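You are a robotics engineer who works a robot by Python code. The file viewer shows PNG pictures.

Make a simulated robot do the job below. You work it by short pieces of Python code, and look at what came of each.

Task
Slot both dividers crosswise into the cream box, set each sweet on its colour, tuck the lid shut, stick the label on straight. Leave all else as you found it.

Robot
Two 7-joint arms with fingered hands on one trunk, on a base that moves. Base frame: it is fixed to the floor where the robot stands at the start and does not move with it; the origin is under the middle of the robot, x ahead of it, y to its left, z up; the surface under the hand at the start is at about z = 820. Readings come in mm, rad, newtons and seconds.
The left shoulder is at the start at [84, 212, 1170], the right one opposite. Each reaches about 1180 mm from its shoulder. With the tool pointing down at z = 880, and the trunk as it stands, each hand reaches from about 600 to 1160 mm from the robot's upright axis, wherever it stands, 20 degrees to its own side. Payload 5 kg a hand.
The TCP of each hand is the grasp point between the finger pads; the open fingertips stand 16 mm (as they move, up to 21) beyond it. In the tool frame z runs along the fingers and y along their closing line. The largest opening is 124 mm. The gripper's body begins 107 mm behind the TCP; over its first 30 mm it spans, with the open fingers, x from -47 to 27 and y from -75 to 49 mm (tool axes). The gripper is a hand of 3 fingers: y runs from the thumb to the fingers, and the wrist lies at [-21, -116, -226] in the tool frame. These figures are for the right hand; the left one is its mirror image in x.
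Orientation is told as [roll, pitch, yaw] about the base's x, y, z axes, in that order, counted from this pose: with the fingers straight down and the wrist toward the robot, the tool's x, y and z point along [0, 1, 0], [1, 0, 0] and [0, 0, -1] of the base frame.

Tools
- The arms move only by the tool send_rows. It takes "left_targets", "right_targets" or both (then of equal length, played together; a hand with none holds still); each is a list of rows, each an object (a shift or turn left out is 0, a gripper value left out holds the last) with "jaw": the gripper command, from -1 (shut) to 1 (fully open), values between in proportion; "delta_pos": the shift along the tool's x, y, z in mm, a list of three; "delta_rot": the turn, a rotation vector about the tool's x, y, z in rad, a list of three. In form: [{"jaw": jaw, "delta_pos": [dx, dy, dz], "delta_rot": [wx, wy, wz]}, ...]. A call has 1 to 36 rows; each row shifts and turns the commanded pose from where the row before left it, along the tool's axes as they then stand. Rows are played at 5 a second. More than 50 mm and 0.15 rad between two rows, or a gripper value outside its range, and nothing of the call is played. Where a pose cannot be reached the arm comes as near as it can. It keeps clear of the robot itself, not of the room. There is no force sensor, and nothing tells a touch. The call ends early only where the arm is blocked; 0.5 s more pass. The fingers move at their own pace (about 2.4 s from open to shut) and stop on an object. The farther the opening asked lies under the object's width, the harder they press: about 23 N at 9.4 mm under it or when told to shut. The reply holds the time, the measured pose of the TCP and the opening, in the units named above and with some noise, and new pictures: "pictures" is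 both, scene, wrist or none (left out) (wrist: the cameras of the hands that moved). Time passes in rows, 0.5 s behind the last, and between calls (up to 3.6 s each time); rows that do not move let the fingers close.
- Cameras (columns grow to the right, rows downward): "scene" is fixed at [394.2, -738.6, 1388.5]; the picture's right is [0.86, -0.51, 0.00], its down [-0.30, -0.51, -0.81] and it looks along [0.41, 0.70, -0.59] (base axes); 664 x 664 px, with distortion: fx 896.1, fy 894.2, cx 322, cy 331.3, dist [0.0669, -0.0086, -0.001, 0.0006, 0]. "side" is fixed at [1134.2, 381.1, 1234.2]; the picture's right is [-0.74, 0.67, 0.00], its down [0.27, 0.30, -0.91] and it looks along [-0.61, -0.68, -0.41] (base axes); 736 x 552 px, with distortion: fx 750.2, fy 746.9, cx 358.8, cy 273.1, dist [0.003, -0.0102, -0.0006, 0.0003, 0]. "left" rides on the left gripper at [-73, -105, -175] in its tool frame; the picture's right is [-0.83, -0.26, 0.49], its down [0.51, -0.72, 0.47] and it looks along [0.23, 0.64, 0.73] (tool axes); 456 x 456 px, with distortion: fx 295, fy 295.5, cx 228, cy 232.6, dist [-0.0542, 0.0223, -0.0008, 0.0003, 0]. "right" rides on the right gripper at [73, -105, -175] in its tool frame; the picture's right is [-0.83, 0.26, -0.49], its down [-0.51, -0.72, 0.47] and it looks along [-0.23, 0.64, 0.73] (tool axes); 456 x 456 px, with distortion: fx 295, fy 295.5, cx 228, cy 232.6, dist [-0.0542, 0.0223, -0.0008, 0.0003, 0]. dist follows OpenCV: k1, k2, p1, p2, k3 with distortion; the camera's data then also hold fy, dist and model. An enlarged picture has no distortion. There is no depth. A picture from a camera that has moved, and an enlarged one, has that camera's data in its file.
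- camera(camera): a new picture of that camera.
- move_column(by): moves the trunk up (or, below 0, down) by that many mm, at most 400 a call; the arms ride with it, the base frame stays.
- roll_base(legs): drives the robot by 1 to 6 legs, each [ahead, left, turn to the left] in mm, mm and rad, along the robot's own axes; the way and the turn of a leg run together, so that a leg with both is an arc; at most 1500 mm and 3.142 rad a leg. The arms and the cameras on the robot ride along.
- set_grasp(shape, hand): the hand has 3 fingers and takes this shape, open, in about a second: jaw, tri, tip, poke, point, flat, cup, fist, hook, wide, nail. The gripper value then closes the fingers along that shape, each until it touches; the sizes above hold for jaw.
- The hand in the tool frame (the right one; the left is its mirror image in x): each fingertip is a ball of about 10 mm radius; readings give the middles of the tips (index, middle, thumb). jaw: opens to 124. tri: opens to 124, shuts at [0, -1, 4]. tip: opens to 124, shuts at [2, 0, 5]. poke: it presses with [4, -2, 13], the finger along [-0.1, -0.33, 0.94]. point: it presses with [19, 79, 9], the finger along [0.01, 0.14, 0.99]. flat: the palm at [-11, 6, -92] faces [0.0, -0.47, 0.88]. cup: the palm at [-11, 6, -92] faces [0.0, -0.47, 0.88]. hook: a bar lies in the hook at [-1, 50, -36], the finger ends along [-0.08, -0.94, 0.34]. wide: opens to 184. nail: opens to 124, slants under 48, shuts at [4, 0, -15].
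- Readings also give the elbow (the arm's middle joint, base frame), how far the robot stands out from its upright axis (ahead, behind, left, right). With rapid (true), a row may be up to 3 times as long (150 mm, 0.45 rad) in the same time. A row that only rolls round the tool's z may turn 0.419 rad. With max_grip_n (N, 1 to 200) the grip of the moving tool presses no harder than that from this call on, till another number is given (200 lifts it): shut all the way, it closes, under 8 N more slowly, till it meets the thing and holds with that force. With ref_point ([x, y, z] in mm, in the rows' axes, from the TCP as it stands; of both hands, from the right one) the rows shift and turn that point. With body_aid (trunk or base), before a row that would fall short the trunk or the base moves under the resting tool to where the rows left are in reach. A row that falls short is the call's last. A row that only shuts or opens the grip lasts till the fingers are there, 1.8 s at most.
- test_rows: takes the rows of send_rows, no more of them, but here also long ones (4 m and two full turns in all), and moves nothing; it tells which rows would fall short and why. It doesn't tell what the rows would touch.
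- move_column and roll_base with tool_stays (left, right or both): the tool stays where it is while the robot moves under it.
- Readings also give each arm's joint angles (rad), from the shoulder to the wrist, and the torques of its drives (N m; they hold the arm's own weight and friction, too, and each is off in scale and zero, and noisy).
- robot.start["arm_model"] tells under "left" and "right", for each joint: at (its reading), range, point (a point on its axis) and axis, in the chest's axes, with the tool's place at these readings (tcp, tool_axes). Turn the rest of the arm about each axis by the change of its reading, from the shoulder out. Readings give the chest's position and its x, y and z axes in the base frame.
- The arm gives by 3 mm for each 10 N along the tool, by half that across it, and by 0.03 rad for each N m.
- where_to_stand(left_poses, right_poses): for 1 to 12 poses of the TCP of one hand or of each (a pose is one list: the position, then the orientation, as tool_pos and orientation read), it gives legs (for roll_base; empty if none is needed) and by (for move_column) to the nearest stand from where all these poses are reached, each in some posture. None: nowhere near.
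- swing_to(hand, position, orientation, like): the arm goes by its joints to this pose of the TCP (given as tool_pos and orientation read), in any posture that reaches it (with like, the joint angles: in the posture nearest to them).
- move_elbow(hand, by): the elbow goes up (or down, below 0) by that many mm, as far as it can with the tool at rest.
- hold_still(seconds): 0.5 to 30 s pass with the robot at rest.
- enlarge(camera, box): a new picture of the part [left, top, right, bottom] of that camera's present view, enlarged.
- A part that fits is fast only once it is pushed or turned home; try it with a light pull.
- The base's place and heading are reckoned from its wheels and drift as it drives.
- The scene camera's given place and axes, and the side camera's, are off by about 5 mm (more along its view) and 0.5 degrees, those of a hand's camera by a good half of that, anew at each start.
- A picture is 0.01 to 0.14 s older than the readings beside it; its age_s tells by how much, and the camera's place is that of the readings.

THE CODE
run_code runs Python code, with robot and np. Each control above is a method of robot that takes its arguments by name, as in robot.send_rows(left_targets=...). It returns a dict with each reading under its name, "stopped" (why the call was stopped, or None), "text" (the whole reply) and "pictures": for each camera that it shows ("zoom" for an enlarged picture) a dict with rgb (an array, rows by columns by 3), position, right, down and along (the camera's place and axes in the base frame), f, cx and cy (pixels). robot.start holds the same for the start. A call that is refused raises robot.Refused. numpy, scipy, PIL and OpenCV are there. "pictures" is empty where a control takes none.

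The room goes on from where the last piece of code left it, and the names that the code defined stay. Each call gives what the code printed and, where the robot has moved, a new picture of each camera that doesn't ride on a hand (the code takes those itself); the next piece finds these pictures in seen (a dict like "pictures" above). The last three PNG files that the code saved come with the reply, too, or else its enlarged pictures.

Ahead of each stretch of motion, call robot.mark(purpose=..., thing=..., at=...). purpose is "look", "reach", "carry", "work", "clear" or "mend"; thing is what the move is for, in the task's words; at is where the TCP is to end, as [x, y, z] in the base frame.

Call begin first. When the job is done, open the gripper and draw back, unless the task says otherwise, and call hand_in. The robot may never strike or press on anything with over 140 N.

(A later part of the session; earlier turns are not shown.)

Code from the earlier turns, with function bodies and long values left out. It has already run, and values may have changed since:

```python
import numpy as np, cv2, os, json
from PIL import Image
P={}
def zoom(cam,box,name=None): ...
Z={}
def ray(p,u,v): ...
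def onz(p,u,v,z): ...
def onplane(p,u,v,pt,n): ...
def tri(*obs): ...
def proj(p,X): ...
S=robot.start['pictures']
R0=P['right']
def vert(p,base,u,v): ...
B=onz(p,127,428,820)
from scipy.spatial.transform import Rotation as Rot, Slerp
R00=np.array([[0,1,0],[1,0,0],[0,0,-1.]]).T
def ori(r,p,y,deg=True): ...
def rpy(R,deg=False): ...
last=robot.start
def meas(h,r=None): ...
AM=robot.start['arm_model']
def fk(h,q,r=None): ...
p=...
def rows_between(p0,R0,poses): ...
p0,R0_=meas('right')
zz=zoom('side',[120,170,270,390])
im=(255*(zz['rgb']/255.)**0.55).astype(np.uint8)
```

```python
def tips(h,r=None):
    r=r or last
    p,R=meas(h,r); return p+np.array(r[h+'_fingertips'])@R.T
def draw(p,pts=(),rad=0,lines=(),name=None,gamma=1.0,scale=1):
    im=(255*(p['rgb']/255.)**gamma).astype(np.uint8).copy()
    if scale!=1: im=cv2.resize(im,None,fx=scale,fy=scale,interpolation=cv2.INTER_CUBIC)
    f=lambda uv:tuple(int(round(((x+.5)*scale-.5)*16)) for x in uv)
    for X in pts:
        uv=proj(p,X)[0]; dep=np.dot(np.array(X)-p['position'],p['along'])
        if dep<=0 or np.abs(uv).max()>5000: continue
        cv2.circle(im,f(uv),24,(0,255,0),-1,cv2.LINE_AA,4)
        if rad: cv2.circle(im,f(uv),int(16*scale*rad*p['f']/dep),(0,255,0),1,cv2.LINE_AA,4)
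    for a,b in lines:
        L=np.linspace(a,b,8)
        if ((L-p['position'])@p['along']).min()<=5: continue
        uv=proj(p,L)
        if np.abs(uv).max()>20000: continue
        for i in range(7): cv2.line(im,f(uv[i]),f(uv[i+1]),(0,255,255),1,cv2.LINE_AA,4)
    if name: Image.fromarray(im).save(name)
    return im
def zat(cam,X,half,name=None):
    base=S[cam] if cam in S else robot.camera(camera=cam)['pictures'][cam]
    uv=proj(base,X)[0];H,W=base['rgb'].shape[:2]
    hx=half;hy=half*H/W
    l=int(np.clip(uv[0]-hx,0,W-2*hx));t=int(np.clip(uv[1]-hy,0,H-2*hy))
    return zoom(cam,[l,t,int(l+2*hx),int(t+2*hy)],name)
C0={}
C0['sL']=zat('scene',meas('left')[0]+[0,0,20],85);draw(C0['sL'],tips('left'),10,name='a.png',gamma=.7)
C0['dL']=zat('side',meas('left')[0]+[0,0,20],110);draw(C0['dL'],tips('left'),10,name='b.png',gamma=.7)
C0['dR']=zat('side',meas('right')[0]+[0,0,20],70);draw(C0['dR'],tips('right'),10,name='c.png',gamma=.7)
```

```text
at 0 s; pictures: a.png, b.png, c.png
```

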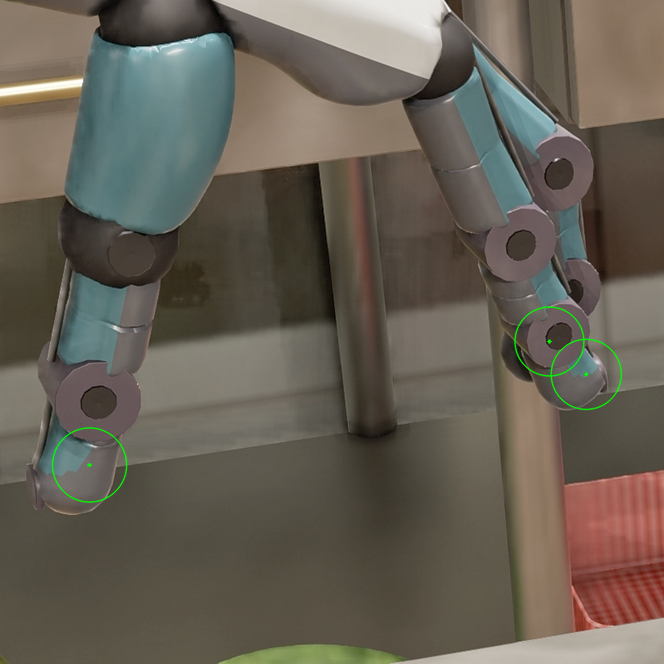

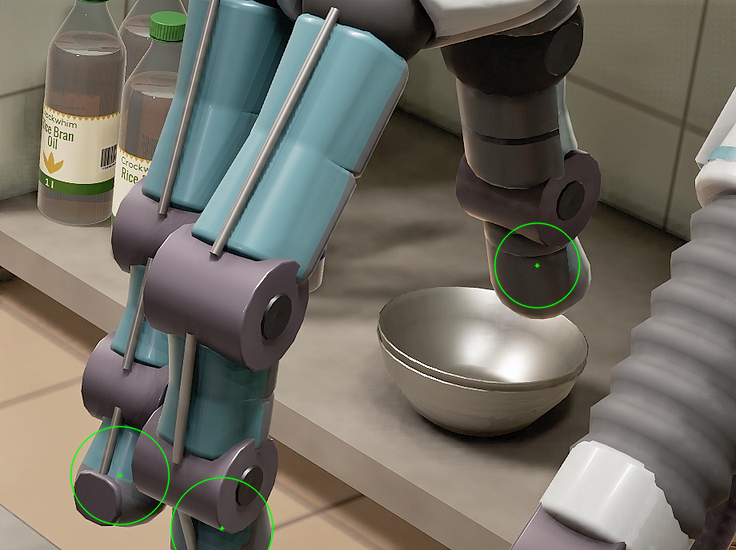

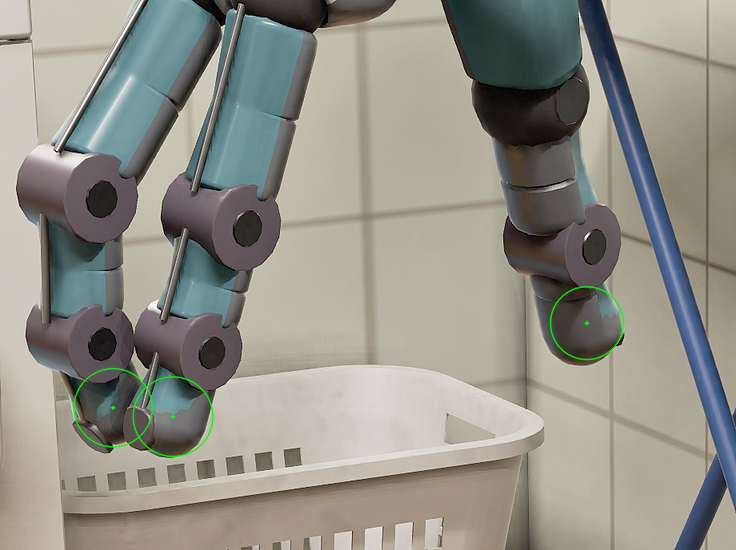

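```python
CMD={'left':[np.array(robot.start['left_tool_pos'],float),ori(0,0,0),124.],'right':[np.array(robot.start['right_tool_pos'],float),ori(0,0,0),124.]}
LOG=[]
def g2j(g,full=124.): return float(np.clip(g/(full/2)-1,-1,1))
def dense(start,wps,blend=40):
    # wps: list of (pos,R,gap,speed mm/row); None keeps the last
    Pp=[np.array(start[0],float)];Rr=[start[1]];G=[start[2]];V=[None]
    for w in wps:
        w=list(w)+[None]*(4-len(w))
        Pp.append(Pp[-1] if w[0] is None else np.array(w[0],float));Rr.append(Rr[-1] if w[1] is None else w[1]);G.append(G[-1] if w[2] is None else w[2]);V.append(w[3] or 45.)
    n=len(Pp)-1
    sl=Slerp(np.arange(n+1),Rot.from_matrix(np.array(Rr)))
    t=np.linspace(0,n,200*n+1)
    Pp=np.array(Pp)
    lin=lambda tt:np.stack([np.interp(tt,np.arange(n+1),Pp[:,k]) for k in range(3)],-1)
    pos=lin(t)
    L=np.linalg.norm(np.diff(Pp,axis=0),axis=1)
    bl=blend if hasattr(blend,'__len__') else [blend]*(n-1)
    for i in range(1,n):
        b=bl[i-1]
        if b<=0 or L[i-1]<1e-6 or L[i]<1e-6: continue
        a0=min(b/L[i-1],.5);a1=min(b/L[i],.5)
        m=(t>=i-a0)&(t<=i+a1);s=np.where(t[m]<i,.5*(t[m]-(i-a0))/a0,.5+.5*(t[m]-i)/a1)[:,None]
        pos[m]=(1-s)**2*lin(i-a0)+2*s*(1-s)*Pp[i]+s**2*lin(i+a1)
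    rot=sl(t);gap=np.interp(t,np.arange(n+1),G)
    v=np.array([V[min(int(np.floor(x))+1,n)] for x in (t[:-1]+t[1:])/2])
    dp=np.linalg.norm(np.diff(pos,axis=0),axis=1);da=(rot[:-1].inv()*rot[1:]).magnitude()
    dt=np.maximum.reduce([dp/v,da/0.135,np.abs(np.diff(gap))/11.,np.full(len(dp),1e-6)])
    return pos,rot,gap,np.r_[0,np.cumsum(dt)]
def plan(h,wps,blend=40,n=None,start=None,ease=(1.5,2.0)):
    pos,rot,gap,T=dense(start or CMD[h],wps,blend)
    tot=T[-1];a,b=ease
    N=n or max(1,int(np.ceil(tot+(a+b)/2)))
    tt=np.linspace(0,N,2001);vel=np.minimum(1,np.minimum((tt+1e-3)/max(a,1e-3),(N-tt+1e-3)/max(b,1e-3)))
    s=np.r_[0,np.cumsum((vel[1:]+vel[:-1])/2)];s=s/s[-1]*tot
    sk=np.interp(np.arange(1,N+1),tt,s)
    idx=np.interp(sk,T,np.arange(len(T)))
    sl=Slerp(np.arange(len(T)),rot)
    return [(np.array([np.interp(i,np.arange(len(T)),pos[:,k]) for k in range(3)]),sl(i).as_matrix(),float(np.interp(i,np.arange(len(T)),gap))) for i in idx]
def torows(h,poses,start=None):
    st=start or CMD[h]
    return rows_between(st[0],st[1],[(p,R,None if g is None else g2j(g)) for p,R,g in poses])
def status(r=None):
    r=r or last
    for h in ('left','right'):
        p,R=meas(h,r)
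        print(h,'pos',p,'rpy',rpy(R,True),'err',p-CMD[h][0],np.degrees(Rot.from_matrix(R@CMD[h][1].T).as_rotvec()),'gap',r[h+'_finger_gap'],'elbow',r[h+'_elbow'],'\n   q',r[h+'_joint angles'],'tau',r[h+'_joint torques'],'\n   tips',r[h+'_fingertips'])
    print('t',r['t'],'chest',r['chest position'],'base',r['robot x, y, heading'],'stopped',r['stopped'])
def pad(a,n,h): return list(a)+[a[-1] if a else tuple(CMD[h])]*(n-len(a))
def go(left=None,right=None,quiet=False,**kw):
    global last
    n=max(len(left or []),len(right or []))
    seq={h:pad(x,n,h) for h,x in (('left',left),('right',right)) if x}
    k=0;chunks=int(np.ceil(n/36));sz=int(np.ceil(n/chunks))
    while k<n:
        args={h+'_targets':torows(h,seq[h][k:k+sz]) for h in seq}
        r=robot.send_rows(**args,**kw);last=r;LOG.append(r)
        for h in seq:
            e=seq[h][k:k+sz][-1];CMD[h]=[np.array(e[0]),e[1],e[2] if e[2] is not None else CMD[h][2]]
        if r['stopped']:
            print('STOPPED',r['stopped']);print(r['text']);break
        k+=sz
    if not quiet: status()
    return r
def test(left=None,right=None):
    args={}
    n=max(len(left or []),len(right or []))
    for h,x in (('left',left),('right',right)):
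        if x:
            x=pad(x,n,h)
            if n>36: x=[x[int(round(i))] for i in np.linspace(0,n-1,36)]
            args[h+'_targets']=torows(h,x)
    r=robot.test_rows(**args);print(n,'rows:',r['text']);return r
def cam(c,name=None,scale=2):
    p=robot.camera(camera=c)['pictures'][c]
    if name: Image.fromarray(p['rgb']).resize((p['rgb'].shape[1]*scale,p['rgb'].shape[0]*scale),Image.LANCZOS).save(name)
    return p
def mark(purpose,thing,at): robot.mark(purpose=purpose,thing=thing,at=[float(round(x,1)) for x in at])
tg=np.array([729,-950,915.])
pl=plan('right',[([700,-880,985],ori(0,0,-10),30),(tg,None,28,30)],blend=70)
r=test(right=pl)
if 'every row is in reach' in r['text']:
    mark('reach','long divider',tg)
    go(right=pl)
    H1=cam('right','a.png')
    Z['rk1']=zoom('side',[0,120,130,218],'b.png')
```

```text
16 rows: every row is in reach
right fingertips at the last pose, as now bent (base frame): [[802.0, -954.0, 910.0], [798.0, -978.0, 909.0], [659.0, -938.0, 912.0]]
left pos [705.1 126.9 969.7] rpy [-0.1  0.   0. ] err [ 0.4 -0.1 -0.2] [-0.1  0.   0. ] gap 123.9 elbow [412.4, 381.9, 864.2] 
   q [1.306, 0.401, -0.443, 2.133, 0.452, -2.011, 0.642] tau [32.42, 4.52, 7.21, 4.98, -0.56, 1.62, -0.01] 
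   tips [[-9.4, 70.6, 4.6], [16.5, 71.2, 4.6], [0.1, -72.6, 1.7]]
right pos [ 728.5 -949.8  913.6] rpy [ 0.3  0.2 -9.7] err [-0.5  0.2 -1.4] [0.3 0.1 0.3] gap 30.2 elbow [312.1, -633.4, 1206.7] 
   q [-0.721, 2.03, 0.572, 0.497, 2.751, -0.862, -0.801] tau [21.99, 13.06, 6.55, -14.1, 1.14, 0.53, 0.12] 
   tips [[8.1, 24.1, 4.9], [-15.2, 23.5, 4.8], [0.0, -25.5, 2.9]]
t 4.6 chest [68.2, -0.3, 1179.1] base [1.4, 3.6, -0.002] stopped None
at 5 s; pictures: scene, side, a.png, b.png
```

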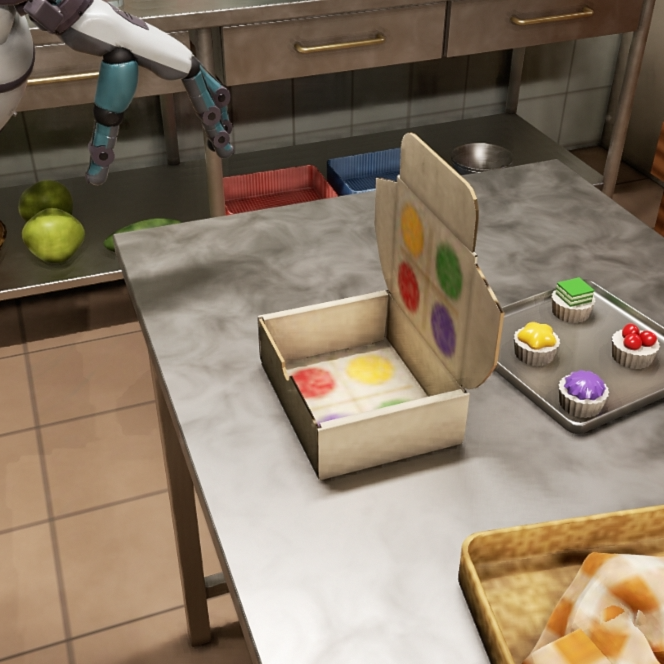

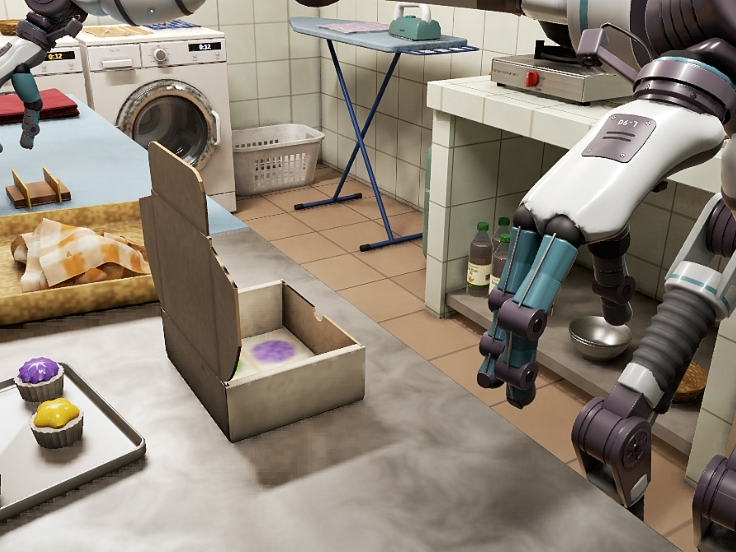

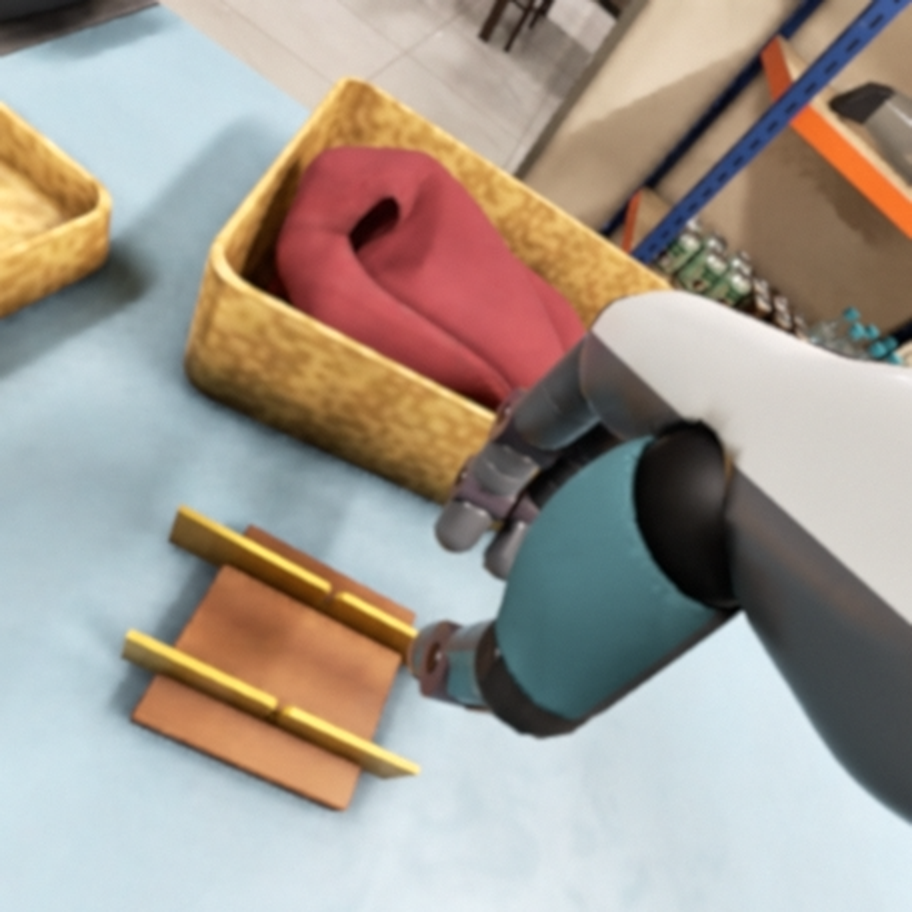

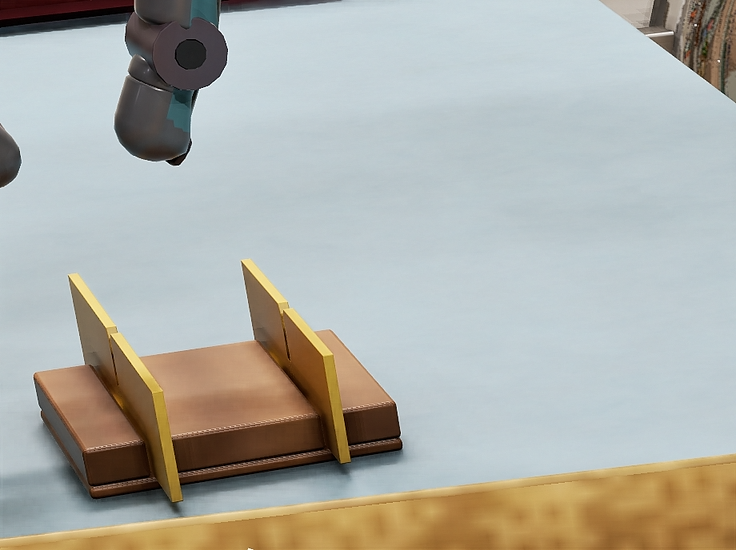

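```python
Z['h1']=zoom('right',[50,240,220,410]);Image.fromarray(Z['h1']['rgb']).resize((912,912),Image.LANCZOS).save('a.png')
Z['b1']=zoom('scene',[250,275,480,505]);draw(Z['b1'],name='b.png',gamma=.8,scale=1.5)
draw(Z['rk1'],tips('right'),10,name='c.png')
```

```text
at 5 s; pictures: a.png, b.png, c.png
```

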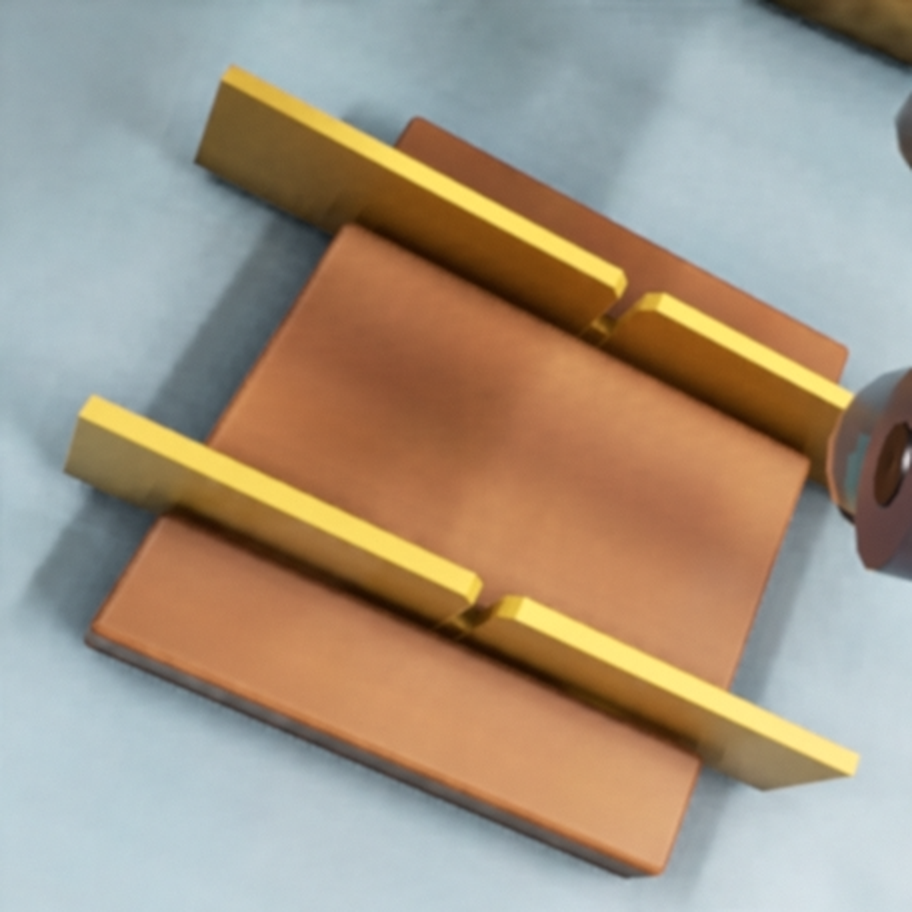

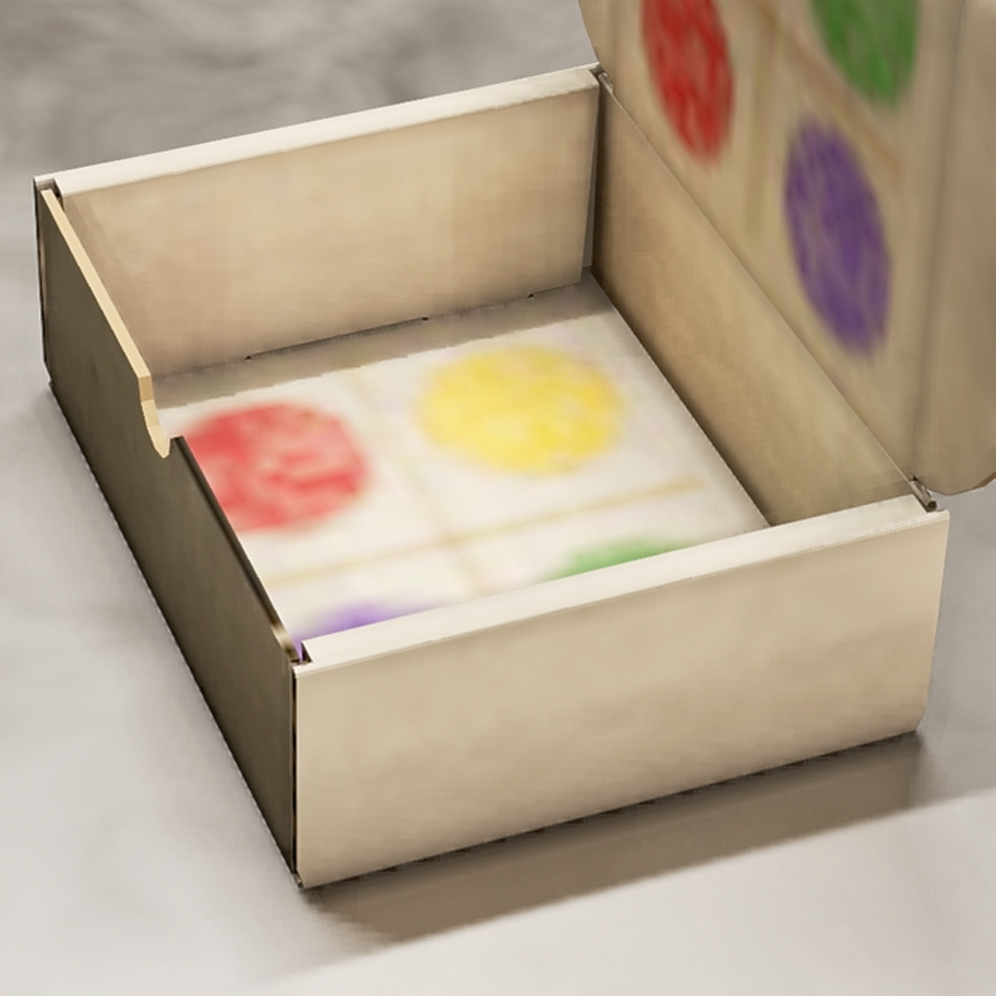

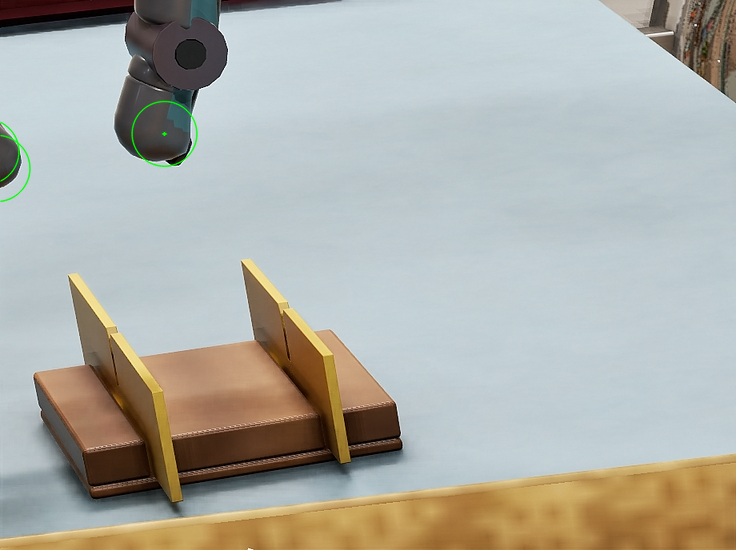

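```python
h=Z['h1'];d=Z['dv']
s2=lambda u,v:((u+.5)/2-.5,(v+.5)/2-.5)
D={}
for k,a,b in [('A_l',(228,74),(225,273)),('A_s',(640,289),(162,182)),('B_l',(87,406),(473,221)),('B_s',(498,594),(413,147)),('B_r',(856,764),(353,80)),('A_lb',(200,156),(253,433)),('B_lb',(70,464),(498,376))]:
    D[k],e=tri((h,*s2(*a)),(d,*b));print(k,D[k],e,onz(h,*s2(*a),858))
for a,b in (('A_l','A_s'),('B_l','B_r'),('B_l','B_s')):
    v=D[a]-D[b];print(a,b,np.linalg.norm(v),np.degrees(np.arctan2(v[1],v[0])))
print('thick',np.linalg.norm(onz(h,*s2(300,478),858)-onz(h,*s2(291,497),858)), 'mouth',np.linalg.norm(onz(h,*s2(476,584),858)-onz(h,*s2(519,605),858)))
```

```text
A_l [ 747.8 -851.2  859.2] [1.0, 1.0] [ 747.3 -850.8  858. ]
A_s [ 735.4 -920.4  859.9] [0.9, 0.9] [ 735.2 -920.5  858. ]
B_l [ 696.9 -853.   859.1] [1.0, 1.0] [ 696.2 -852.6  858. ]
B_s [ 686.3 -911.6  859.8] [0.7, 0.7] [ 686.  -911.7  858. ]
B_r [ 676.  -970.1  859.9] [1.3, 1.3] [ 675.1 -970.3  858. ]
A_lb [ 748.2 -851.2  825.7] [1.0, 1.0] [ 733.6 -852.1  858. ]
B_lb [ 697.1 -853.   825.8] [1.1, 1.1] [ 688.8 -853.7  858. ]
A_l A_s 70.30816832565587 79.82540101214114
B_l B_r 118.90277087590869 79.87818020546196
B_l B_s 59.542380579458474 79.80175133181861
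thick 2.660931558952994 mouth 6.780885593482213
at 5 s; pictures: none, as the robot has not moved
```

```python
def uv_(deg): a=np.radians(deg);return np.array([np.cos(a),np.sin(a),0]),np.array([-np.sin(a),np.cos(a),0])
ur,vr=uv_(-10.15)
gA=np.array([735.4,-920.4,855.])-22*vr+0.8*ur
RA=ori(0,0,-10.3)
pl=plan('right',[(gA+[0,0,25],RA,24,25),(gA,None,22,14)],blend=10)
pl+=[(gA,RA,0.)]*1
mark('reach','long divider',gA)
go(right=pl+[(gA,RA,0.)]*2)
Z['rk2']=zoom('side',[0,140,100,215],'b.png')
H2=cam('right','a.png')
```

```text
left pos [704.7 127.  969.9] rpy [-0.1  0.   0. ] err [0. 0. 0.] [-0.1  0.   0. ] gap 123.9 elbow [414.4, 387.0, 862.5] 
   q [1.309, 0.401, -0.443, 2.133, 0.454, -2.012, 0.644] tau [33.62, 4.32, 8.06, 5.3, -0.58, 1.59, -0.07] 
   tips [[-9.4, 70.6, 4.6], [16.5, 71.2, 4.6], [0.1, -72.6, 1.7]]
right pos [ 733.6 -942.9  853.4] rpy [  0.1   0.  -10.1] err [ 1.3 -0.7 -1.6] [ 0.1 -0.   0.2] gap 0.0 elbow [310.4, -635.4, 1168.7] 
   q [-0.895, 2.004, 0.82, 0.513, 2.623, -0.798, -0.777] tau [21.55, 4.64, 7.72, -10.87, 1.05, 0.6, 0.12] 
   tips [[10.3, 6.5, 4.9], [-14.9, 7.9, 4.0], [0.7, -10.6, 3.3]]
t 7.4 chest [67.5, 1.3, 1179.0] base [1.4, 3.6, -0.002] stopped None
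at 7 s; pictures: scene, side, b.png, a.png
```

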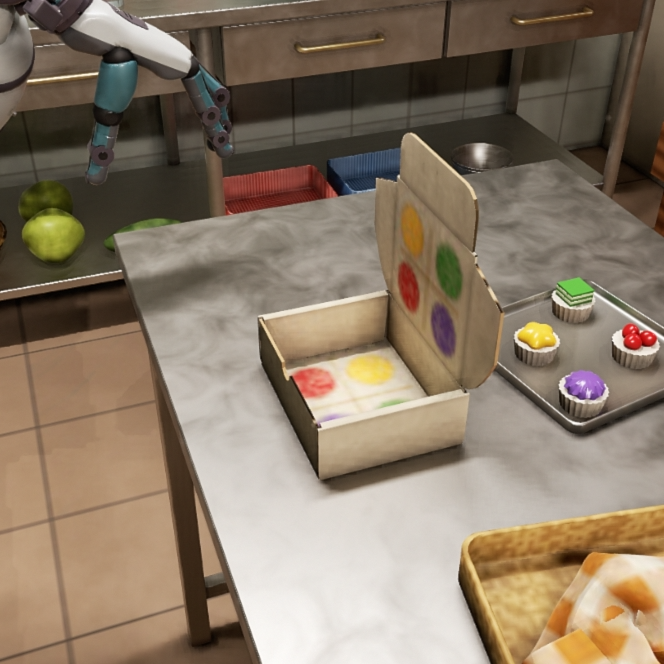

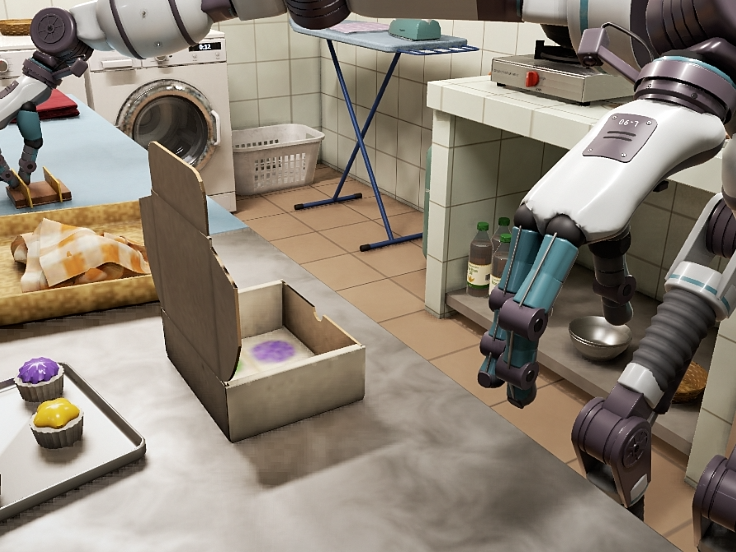

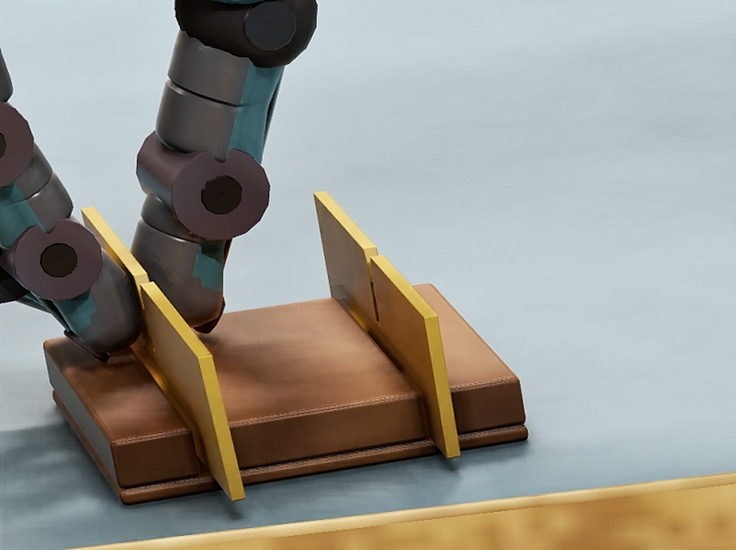

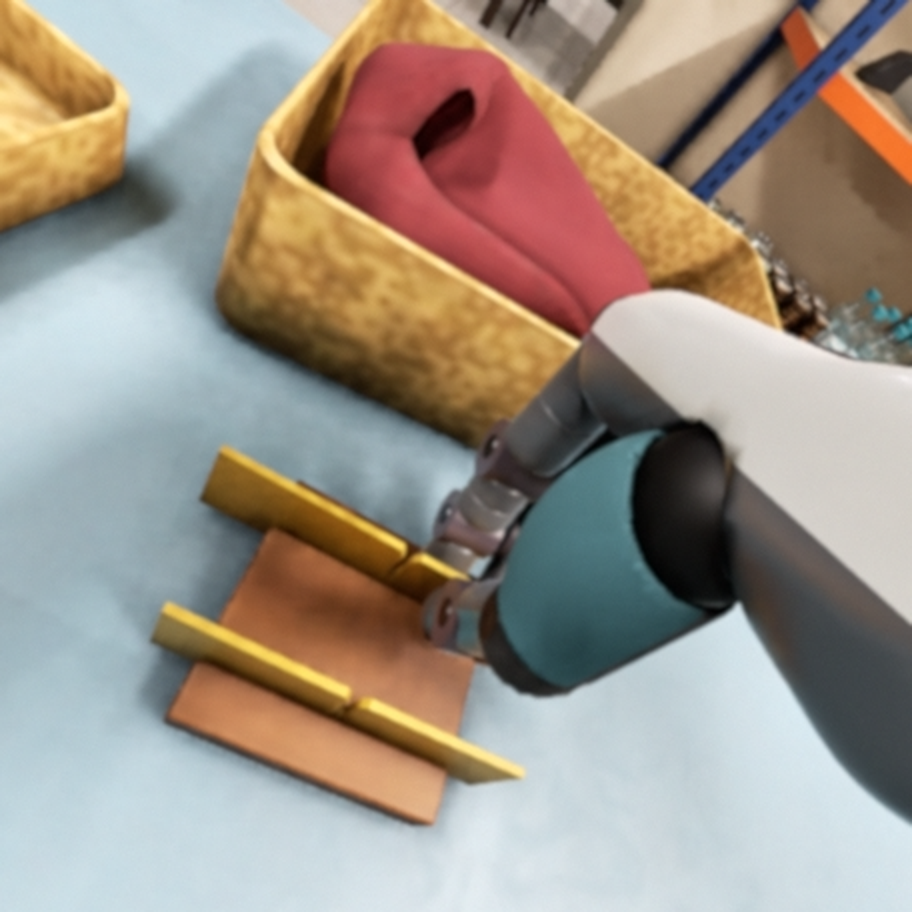

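```python
ub,vb=uv_(-10.6);BC=np.array([763.2,-178.1,0]);ez=np.array([0,0,1.])
def B(u,v,z): return BC+u*ub+v*vb+z*ez
def toB(X): X=np.array(X,float);return np.array([(X-BC)@ub,(X-BC)@vb,X[2]])
hov=B(0,-22,922)
pl=plan('right',[(gA+[0,0,30],None,0,14),(gA+[0,0,105],None,0,35),(B(-25,-170,960),ori(0,0,-10.6),0,45),(hov,None,0,30)],blend=[5,50,60])
r=test(right=pl)
if 'every row is in reach' in r['text']:
    mark('carry','long divider',hov)
    go(right=pl)
    H3=cam('right','a.png')
    Z['a1']=zoom('scene',[240,230,480,470],'b.png')
    Z['a2']=zoom('side',[170,200,410,380],'c.png')
```

```text
25 rows: every row is in reach
right fingertips at the last pose, as now bent (base frame): [[769.0, -191.0, 916.0], [765.0, -216.0, 917.0], [750.0, -197.0, 918.0]]
left pos [704.7 126.7 970.1] rpy [-0.1  0.   0. ] err [ 0.  -0.3  0.2] [-0.1  0.   0. ] gap 123.9 elbow [409.1, 385.0, 863.7] 
   q [1.3, 0.405, -0.445, 2.131, 0.45, -2.004, 0.644] tau [32.75, 3.81, 7.65, 5.81, -0.53, 1.58, -0.06] 
   tips [[-9.4, 70.6, 4.6], [16.5, 71.2, 4.6], [0.1, -72.6, 1.7]]
right pos [ 758.3 -199.8  922.4] rpy [ -0.1   0.1 -10.1] err [-0.9 -0.1  0.4] [-0.   0.1  0.5] gap 0.0 elbow [410.7, -523.6, 1337.7] 
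   q [-0.478, 2.377, 0.822, 1.998, 1.063, -0.991, 1.592] tau [25.96, 6.14, 16.04, -4.98, -0.97, -0.1, 0.07] 
   tips [[9.7, 6.0, 5.6], [-14.9, 7.9, 4.0], [0.7, -10.6, 3.3]]
t 12.8 chest [67.1, -0.7, 1182.7] base [1.4, 3.6, -0.002] stopped None
at 13 s; pictures: scene, side, a.png, b.png, c.png
```

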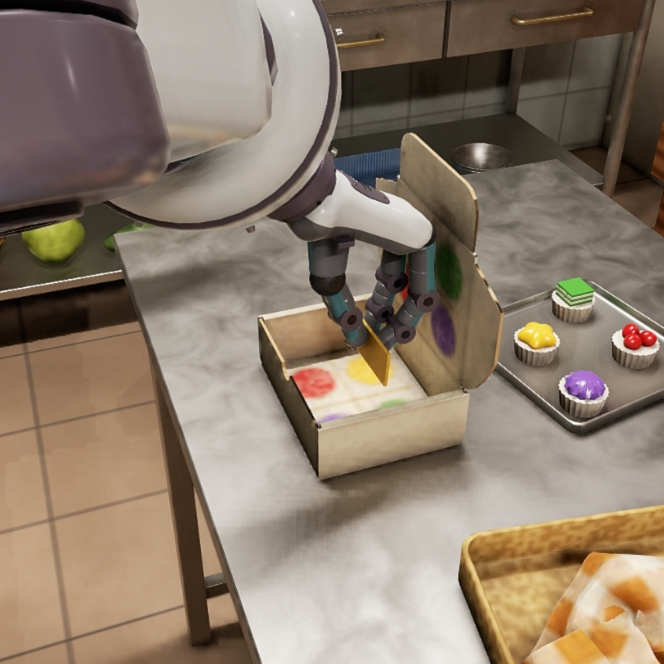

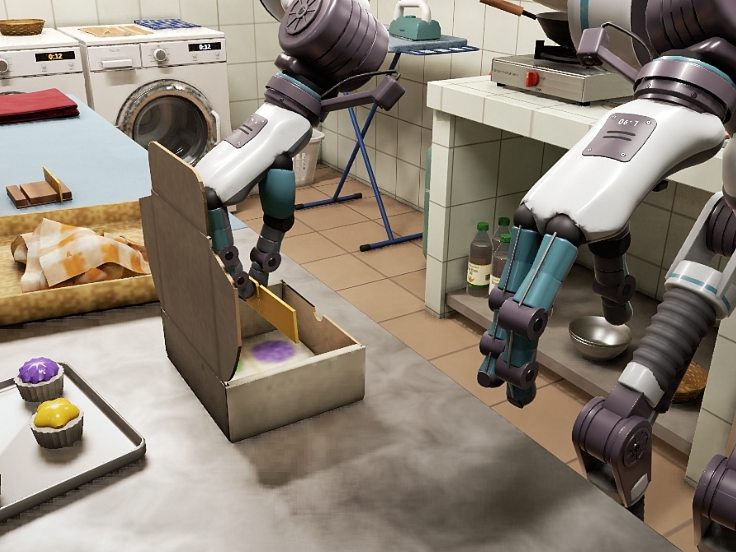

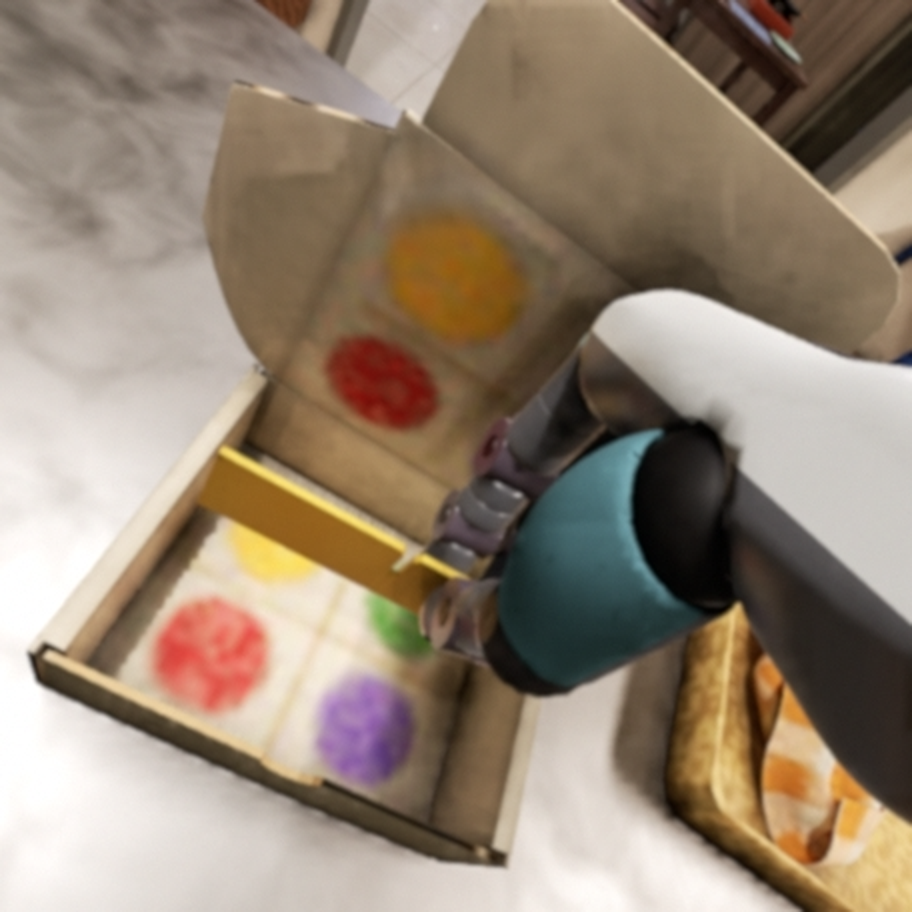

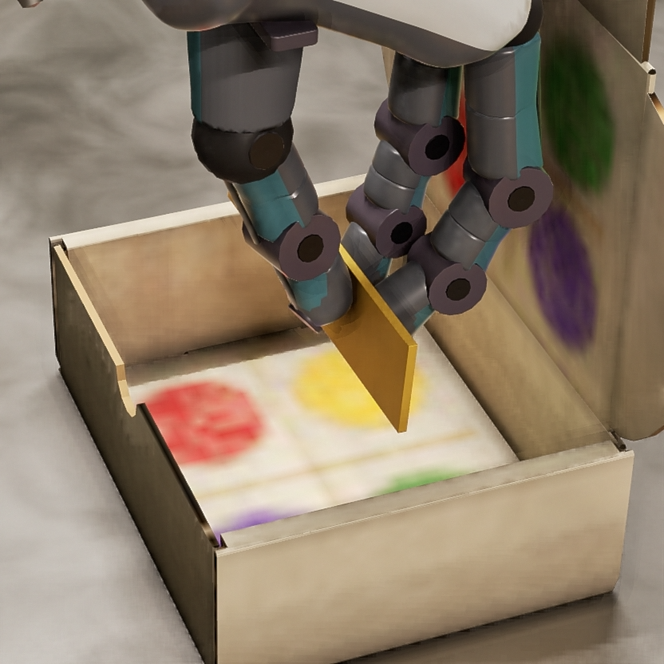

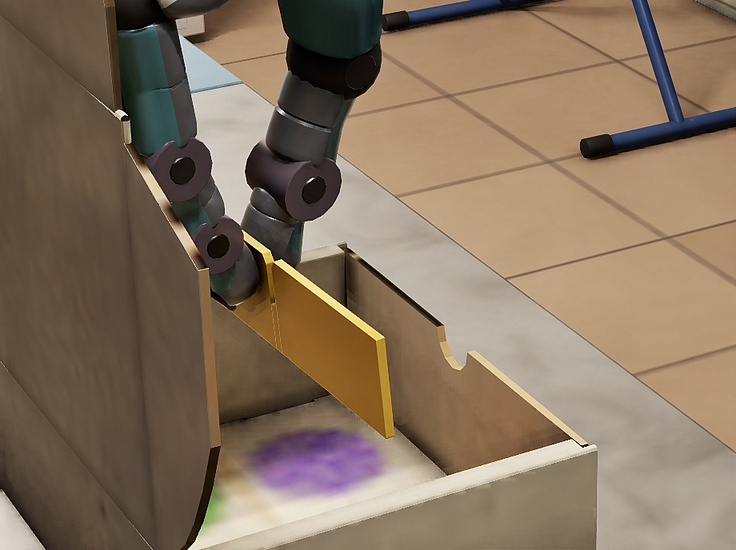

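```python
Z['a3']=zoom('scene',[325,305,425,405],'a.png')
Z['a4']=zoom('side',[225,262,325,352],'b.png')
Z['a5']=zoom('right',[0,170,280,450]);draw(Z['a5'],name='c.png',scale=2,gamma=.8)
```

```text
at 13 s; pictures: a.png, b.png, c.png
```

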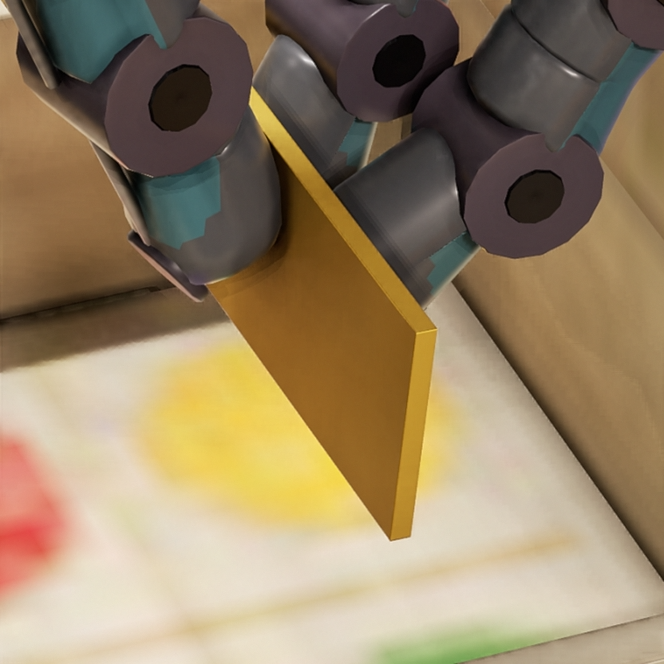

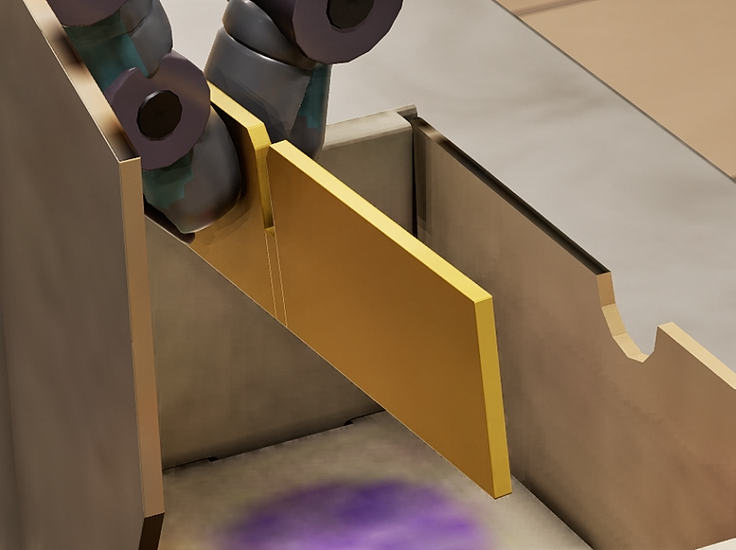

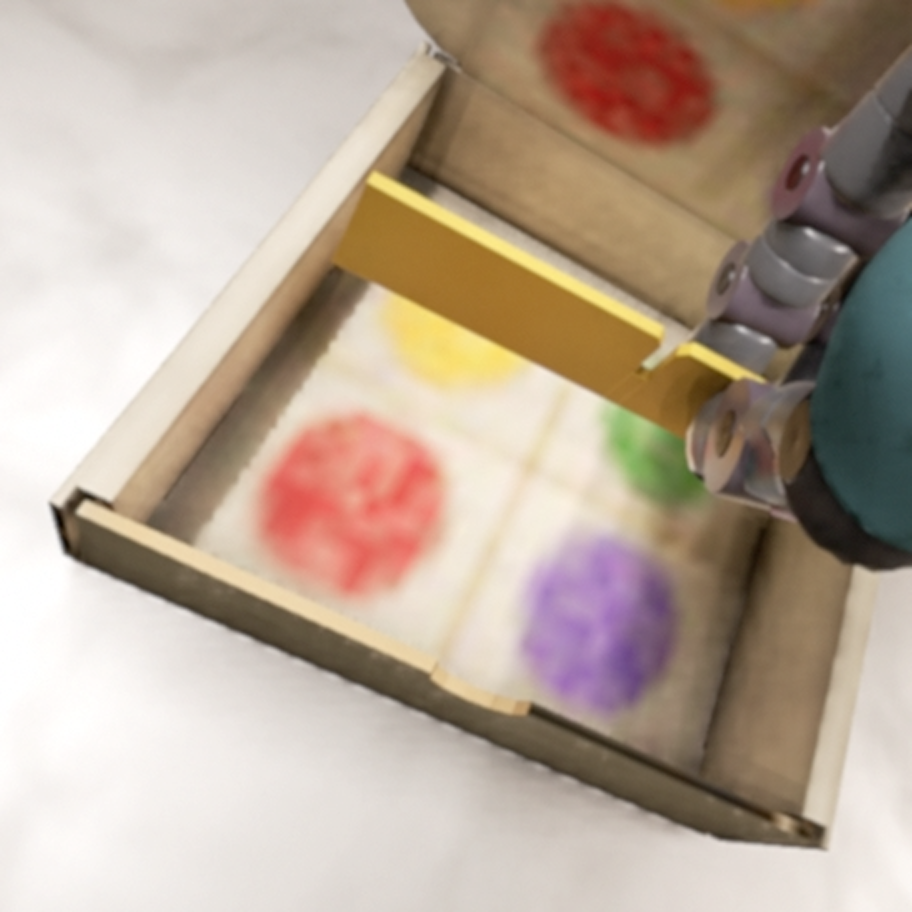

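```python
from scipy.optimize import least_squares
sc=lambda u,v,k:((u+.5)/k-.5,(v+.5)/k-.5)
CAMS=['scene','side','right','left']
CORR={c:np.zeros(6) for c in CAMS}
def fix(p,c,corr=None):
    x=(CORR if corr is None else corr)[c]
    M=np.array([p['right'],p['down'],p['along']],float).T
    M2=M@Rot.from_rotvec(x[3:]).as_matrix()
    q=dict(p);q['position']=np.array(p['position'])+M@x[:3];q['right'],q['down'],q['along']=M2.T
    return q
OBS=[] # (name, cam, pic, u, v, sigma px)
def ob(n,c,p,u,v,k=1,s=1.5): OBS.append((n,c,p,*sc(u,v,k),s/k))
ob('FL','scene',Z['s3'],53,171);ob('FL','side',Z['d3'],657,232);ob('FL','right',Z['a5'],52,503,2,3);ob('FL','scene',Z['b1'],34,178,1.5,2)
ob('BL','scene',Z['s3'],592,61,1,2);ob('BL','side',Z['d3'],232,357);ob('BL','right',Z['a5'],424,44,2,4);ob('BL','left',P['left'],803,228,2,3)
ob('BR','scene',Z['s2'],412,512);ob('BR','side',Z['d2'],128,276,1,3);ob('BR','scene',Z['b1'],949,513,1.5,2)
ob('FR','scene',Z['b1'],297,679,1.5,2);ob('FR','side',Z['a4'],415,106,1,3);ob('FR','right',Z['a5'],828,848,2,3);ob('FR','right',Z['rbox'],191,294,1,2)
for n,b,a,c in [('nLi',(151,375),(661,325),(437,665)),('nLo',(139,378),(673,322),(431,677)),('nRi',(183,437),(598,276),(531,702)),('nRo',(171,440),(611,272),(528,715))]:
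    ob(n,'scene',Z['b1'],*b,1.5,2);ob(n,'side',Z['a4'],*a,1,2);ob(n,'right',Z['a5'],*c,2,3)
ob('cross','scene',Z['b1'],447,543,1.5,4);ob('cross','right',Z['a5'],531,465,2,4)
ob('wL','scene',Z['s1'],67,239);ob('wL','side',Z['d2'],439,196);ob('wL','right',H3,233,86,2,3)
ob('wR','scene',Z['s2'],555,178);ob('wR','side',Z['d1'],120,279)
ob('lTL','scene',Z['s1'],160,230,1,3);ob('lTL','side',Z['d1'],410,441,1,3);ob('lTL','right',H3,406,110,2,3)
ob('lTR','scene',Z['s1'],483,560,1,3);ob('lTR','side',Z['d1'],169,238,1,3)
for k,a,b in [('A_l',(228,74),(225,273)),('A_s',(640,289),(162,182)),('B_l',(87,406),(473,221)),('B_s',(498,594),(413,147)),('B_r',(856,764),(353,80)),('A_lb',(200,156),(253,433)),('B_lb',(70,464),(498,376))]:
    ob(k,'right',Z['h1'],*a,2,4);ob(k,'side',Z['dv'],*b,1,3)
DIVOBS=[('side',Z['a4'],(476,303),1,(1,1,1)),('side',Z['a4'],(492,297),1,(-1,1,1)),('side',Z['a4'],(495,498),1,(1,1,-1)),('side',Z['a4'],(511,492),1,(-1,1,-1)),
('right',Z['a5'],(374,171),2,(1,1,1)),('right',Z['a5'],(367,182),2,(-1,1,1)),('right',Z['a5'],(333,262),2,(-1,1,-1)),
('scene',Z['a3'],(416,333),1,(-1,-1,1)),('scene',Z['a3'],(437,329),1,(1,-1,1)),('scene',Z['a3'],(391,540),1,(-1,-1,-1)),('scene',Z['a3'],(410,537),1,(1,-1,-1)),
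('side',Z['a4'],(271,146),1,(1,.049,1)),('side',Z['a4'],(286,140),1,(-1,.049,1)),('right',Z['a5'],(659,337),2,(-1,.049,1)),('right',Z['a5'],(679,350),2,(-1,-.049,1))]
TIPOBS=[('scene',C0['sL'],(75,478),tips('left',robot.start)[2],6),('scene',C0['sL'],(570,376),tips('left',robot.start)[0],6),('side',C0['dL'],(541,276),tips('left',robot.start)[2],7),('side',C0['dL'],(120,480),tips('left',robot.start)[0],7),('side',C0['dR'],(580,327),tips('right',robot.start)[2],7),('side',C0['dR'],(173,417),tips('right',robot.start)[1],7),('side',Z['rk1'],(155,128),tips('right',LOG[0])[2],7)]
names=sorted({o[0] for o in OBS})
X0=np.array([tri(*[(o[2],o[3],o[4]) for o in OBS if o[0]==n])[0] for n in names])
def unpack(x):
    corr={c:x[6*i:6*i+6]*[1,1,1,.01,.01,.01] for i,c in enumerate(CAMS)}
    return corr,x[24:33],dict(zip(names,x[33:].reshape(-1,3)))
def res(x):
    corr,dv,X=unpack(x);r=[]
    for c in CAMS:
        k=1 if c in('scene','side') else .6
        r+=list(corr[c][:3]/np.array([3,3,5.])/k)+list(corr[c][3:]/np.radians(.35*k))
    for n,c,p,u,v,s in OBS: r+=list((proj(fix(p,c,corr),X[n])[0]-[u,v])/s)
    Rd=Rot.from_euler('xyz',dv[3:6],degrees=True).as_matrix()
    for c,p,uv,k,sg in DIVOBS: r+=list((proj(fix(p,c,corr),dv[:3]+Rd@(np.array(sg)*dv[6:9]/2))[0]-sc(*uv,k))/1.5)
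    for c,p,uv,Xt,s in TIPOBS: r+=list((proj(fix(p,c,corr),Xt)[0]-uv)/s)
    z=[X[n][2] for n in('FL','BL','BR','FR')];r+=list((np.array(z)-np.mean(z))/.4)
    return np.array(r)
sol=least_squares(res,np.r_[np.zeros(24),763,-178,910,0,0,-10,3,142,34,X0.ravel()],loss='soft_l1')
CORR,dvA,XB=unpack(sol.x)
print('rms',np.sqrt(np.mean(sol.fun**2)))
for c in CAMS: print(c,CORR[c][:3],np.degrees(CORR[c][3:]).round(2).tolist())
print('divider',dvA.round(2).tolist())
for n in names: print(n,XB[n])
cc=np.mean([XB[n] for n in('FL','BL','BR','FR')],0);dvv=XB['FL']+XB['BL']-XB['FR']-XB['BR'];duu=XB['BL']+XB['BR']-XB['FL']-XB['FR']
print(cc,np.degrees(np.arctan2(dvv[1],dvv[0]))-90,np.degrees(np.arctan2(duu[1],duu[0])),np.linalg.norm(duu)/2,np.linalg.norm(dvv)/2)
```

```text
rms 0.8529277461578353
scene [-0.9 -1.8  3.2] [-0.05, 0.19, 0.37]
side [-1.2  0.   2.3] [0.11, 0.14, -0.31]
right [-1.3 -1.2 -0.5] [-0.06, 0.03, -0.05]
left [ 1.2 -1.1 -7.2] [0.12, 0.15, -0.01]
divider [760.25, -175.7, 910.21, 0.5, 3.51, -8.33, 2.81, 140.97, 33.65]
A_l [ 747.3 -849.3  859. ]
A_lb [ 747.6 -849.3  825.5]
A_s [ 734.8 -918.5  859.6]
BL [ 848.2 -104.5  880.4]
BR [ 815.2 -279.2  880.4]
B_l [ 696.4 -851.2  859. ]
B_lb [ 696.5 -851.2  825.8]
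B_r [ 675.5 -968.4  859.6]
B_s [ 685.9 -909.8  859.6]
FL [710.5 -77.9 880.5]
FR [ 676.7 -253.1  880.3]
cross [ 760.5 -178.   823.1]
lTL [ 845.4 -115.7 1014.4]
lTR [ 817.5 -265.7 1014.5]
nLi [ 698.2 -155.   879.8]
nLo [ 695.7 -154.6  879.7]
nRi [ 694.2 -176.6  879.6]
nRo [ 691.6 -176.3  879.7]
wL [853.4 -67.5 989.6]
wR [ 808.3 -314.6  990.3]
[ 762.6 -178.7  880.4] -10.808538040707646 -10.811170923495569 140.61248676178448 178.09035177609655
at 13 s; pictures: none, as the robot has not moved
```

```python
ub,vb=uv_(-10.81);BC=np.array([762.6,-178.7,0])
def avg(h,n=6):
    ps=[];Rs=[]
    for i in range(n):
        r=robot.enlarge(camera='scene',box=[0,0,300,300]) if False else robot.camera(camera=h)
        p,R=meas(h,r);ps.append(p);Rs.append(R)
    return np.mean(ps,0),Rot.from_matrix(np.array(Rs)).mean().as_matrix()
pm,Rm=avg('right');print(pm,rpy(Rm,True))
Rd=Rot.from_euler('xyz',dvA[3:6],degrees=True).as_matrix();pd=dvA[:3]
inA=(Rm.T@(pd-pm),Rm.T@Rd);print('in hand',inA[0])
RB_=Rot.from_euler('z',-10.81,degrees=True).as_matrix()
def hand_for(inh,p,R): Rh=R@inh[1].T;return p-Rh@inh[0],Rh
ph,Rh=hand_for(inA,B(1,0,839.9),RB_);print(ph,rpy(Rh,True))
ep=pm-CMD['right'][0];eR=Rm@CMD['right'][1].T;print(ep)
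pc=ph-ep*[1,1,0];Rc=eR.T@Rh
pl=plan('right',[(pc+[0,0,58],Rc,0,12),(pc+[0,0,3],None,0,18)],blend=4)
mark('carry','long divider',pc)
go(right=pl)
Z['a6']=zoom('scene',[290,320,430,460],'a.png')
Z['a7']=zoom('side',[215,280,345,378],'b.png')
Z['a8']=zoom('right',[40,170,280,410]);draw(Z['a8'],name='c.png',scale=2,gamma=.8)
```

```text
Traceback (most recent call last):
  File "code18", line 9, in <module>
    pm,Rm=avg('right');print(pm,rpy(Rm,True))
          ~~~^^^^^^^^^
  File "code18", line 7, in avg
    p,R=meas(h,r);ps.append(p);Rs.append(R)
        ~~~~^^^^^
  File "code9", line 12, in meas
    return np.array(r[h+'_tool_pos'],float), ori(*r[h+'_orientation'],deg=False)
                    ~^^^^^^^^^^^^^^^
KeyError: 'right_tool_pos'
at 13 s; pictures: none, as the robot has not moved
```

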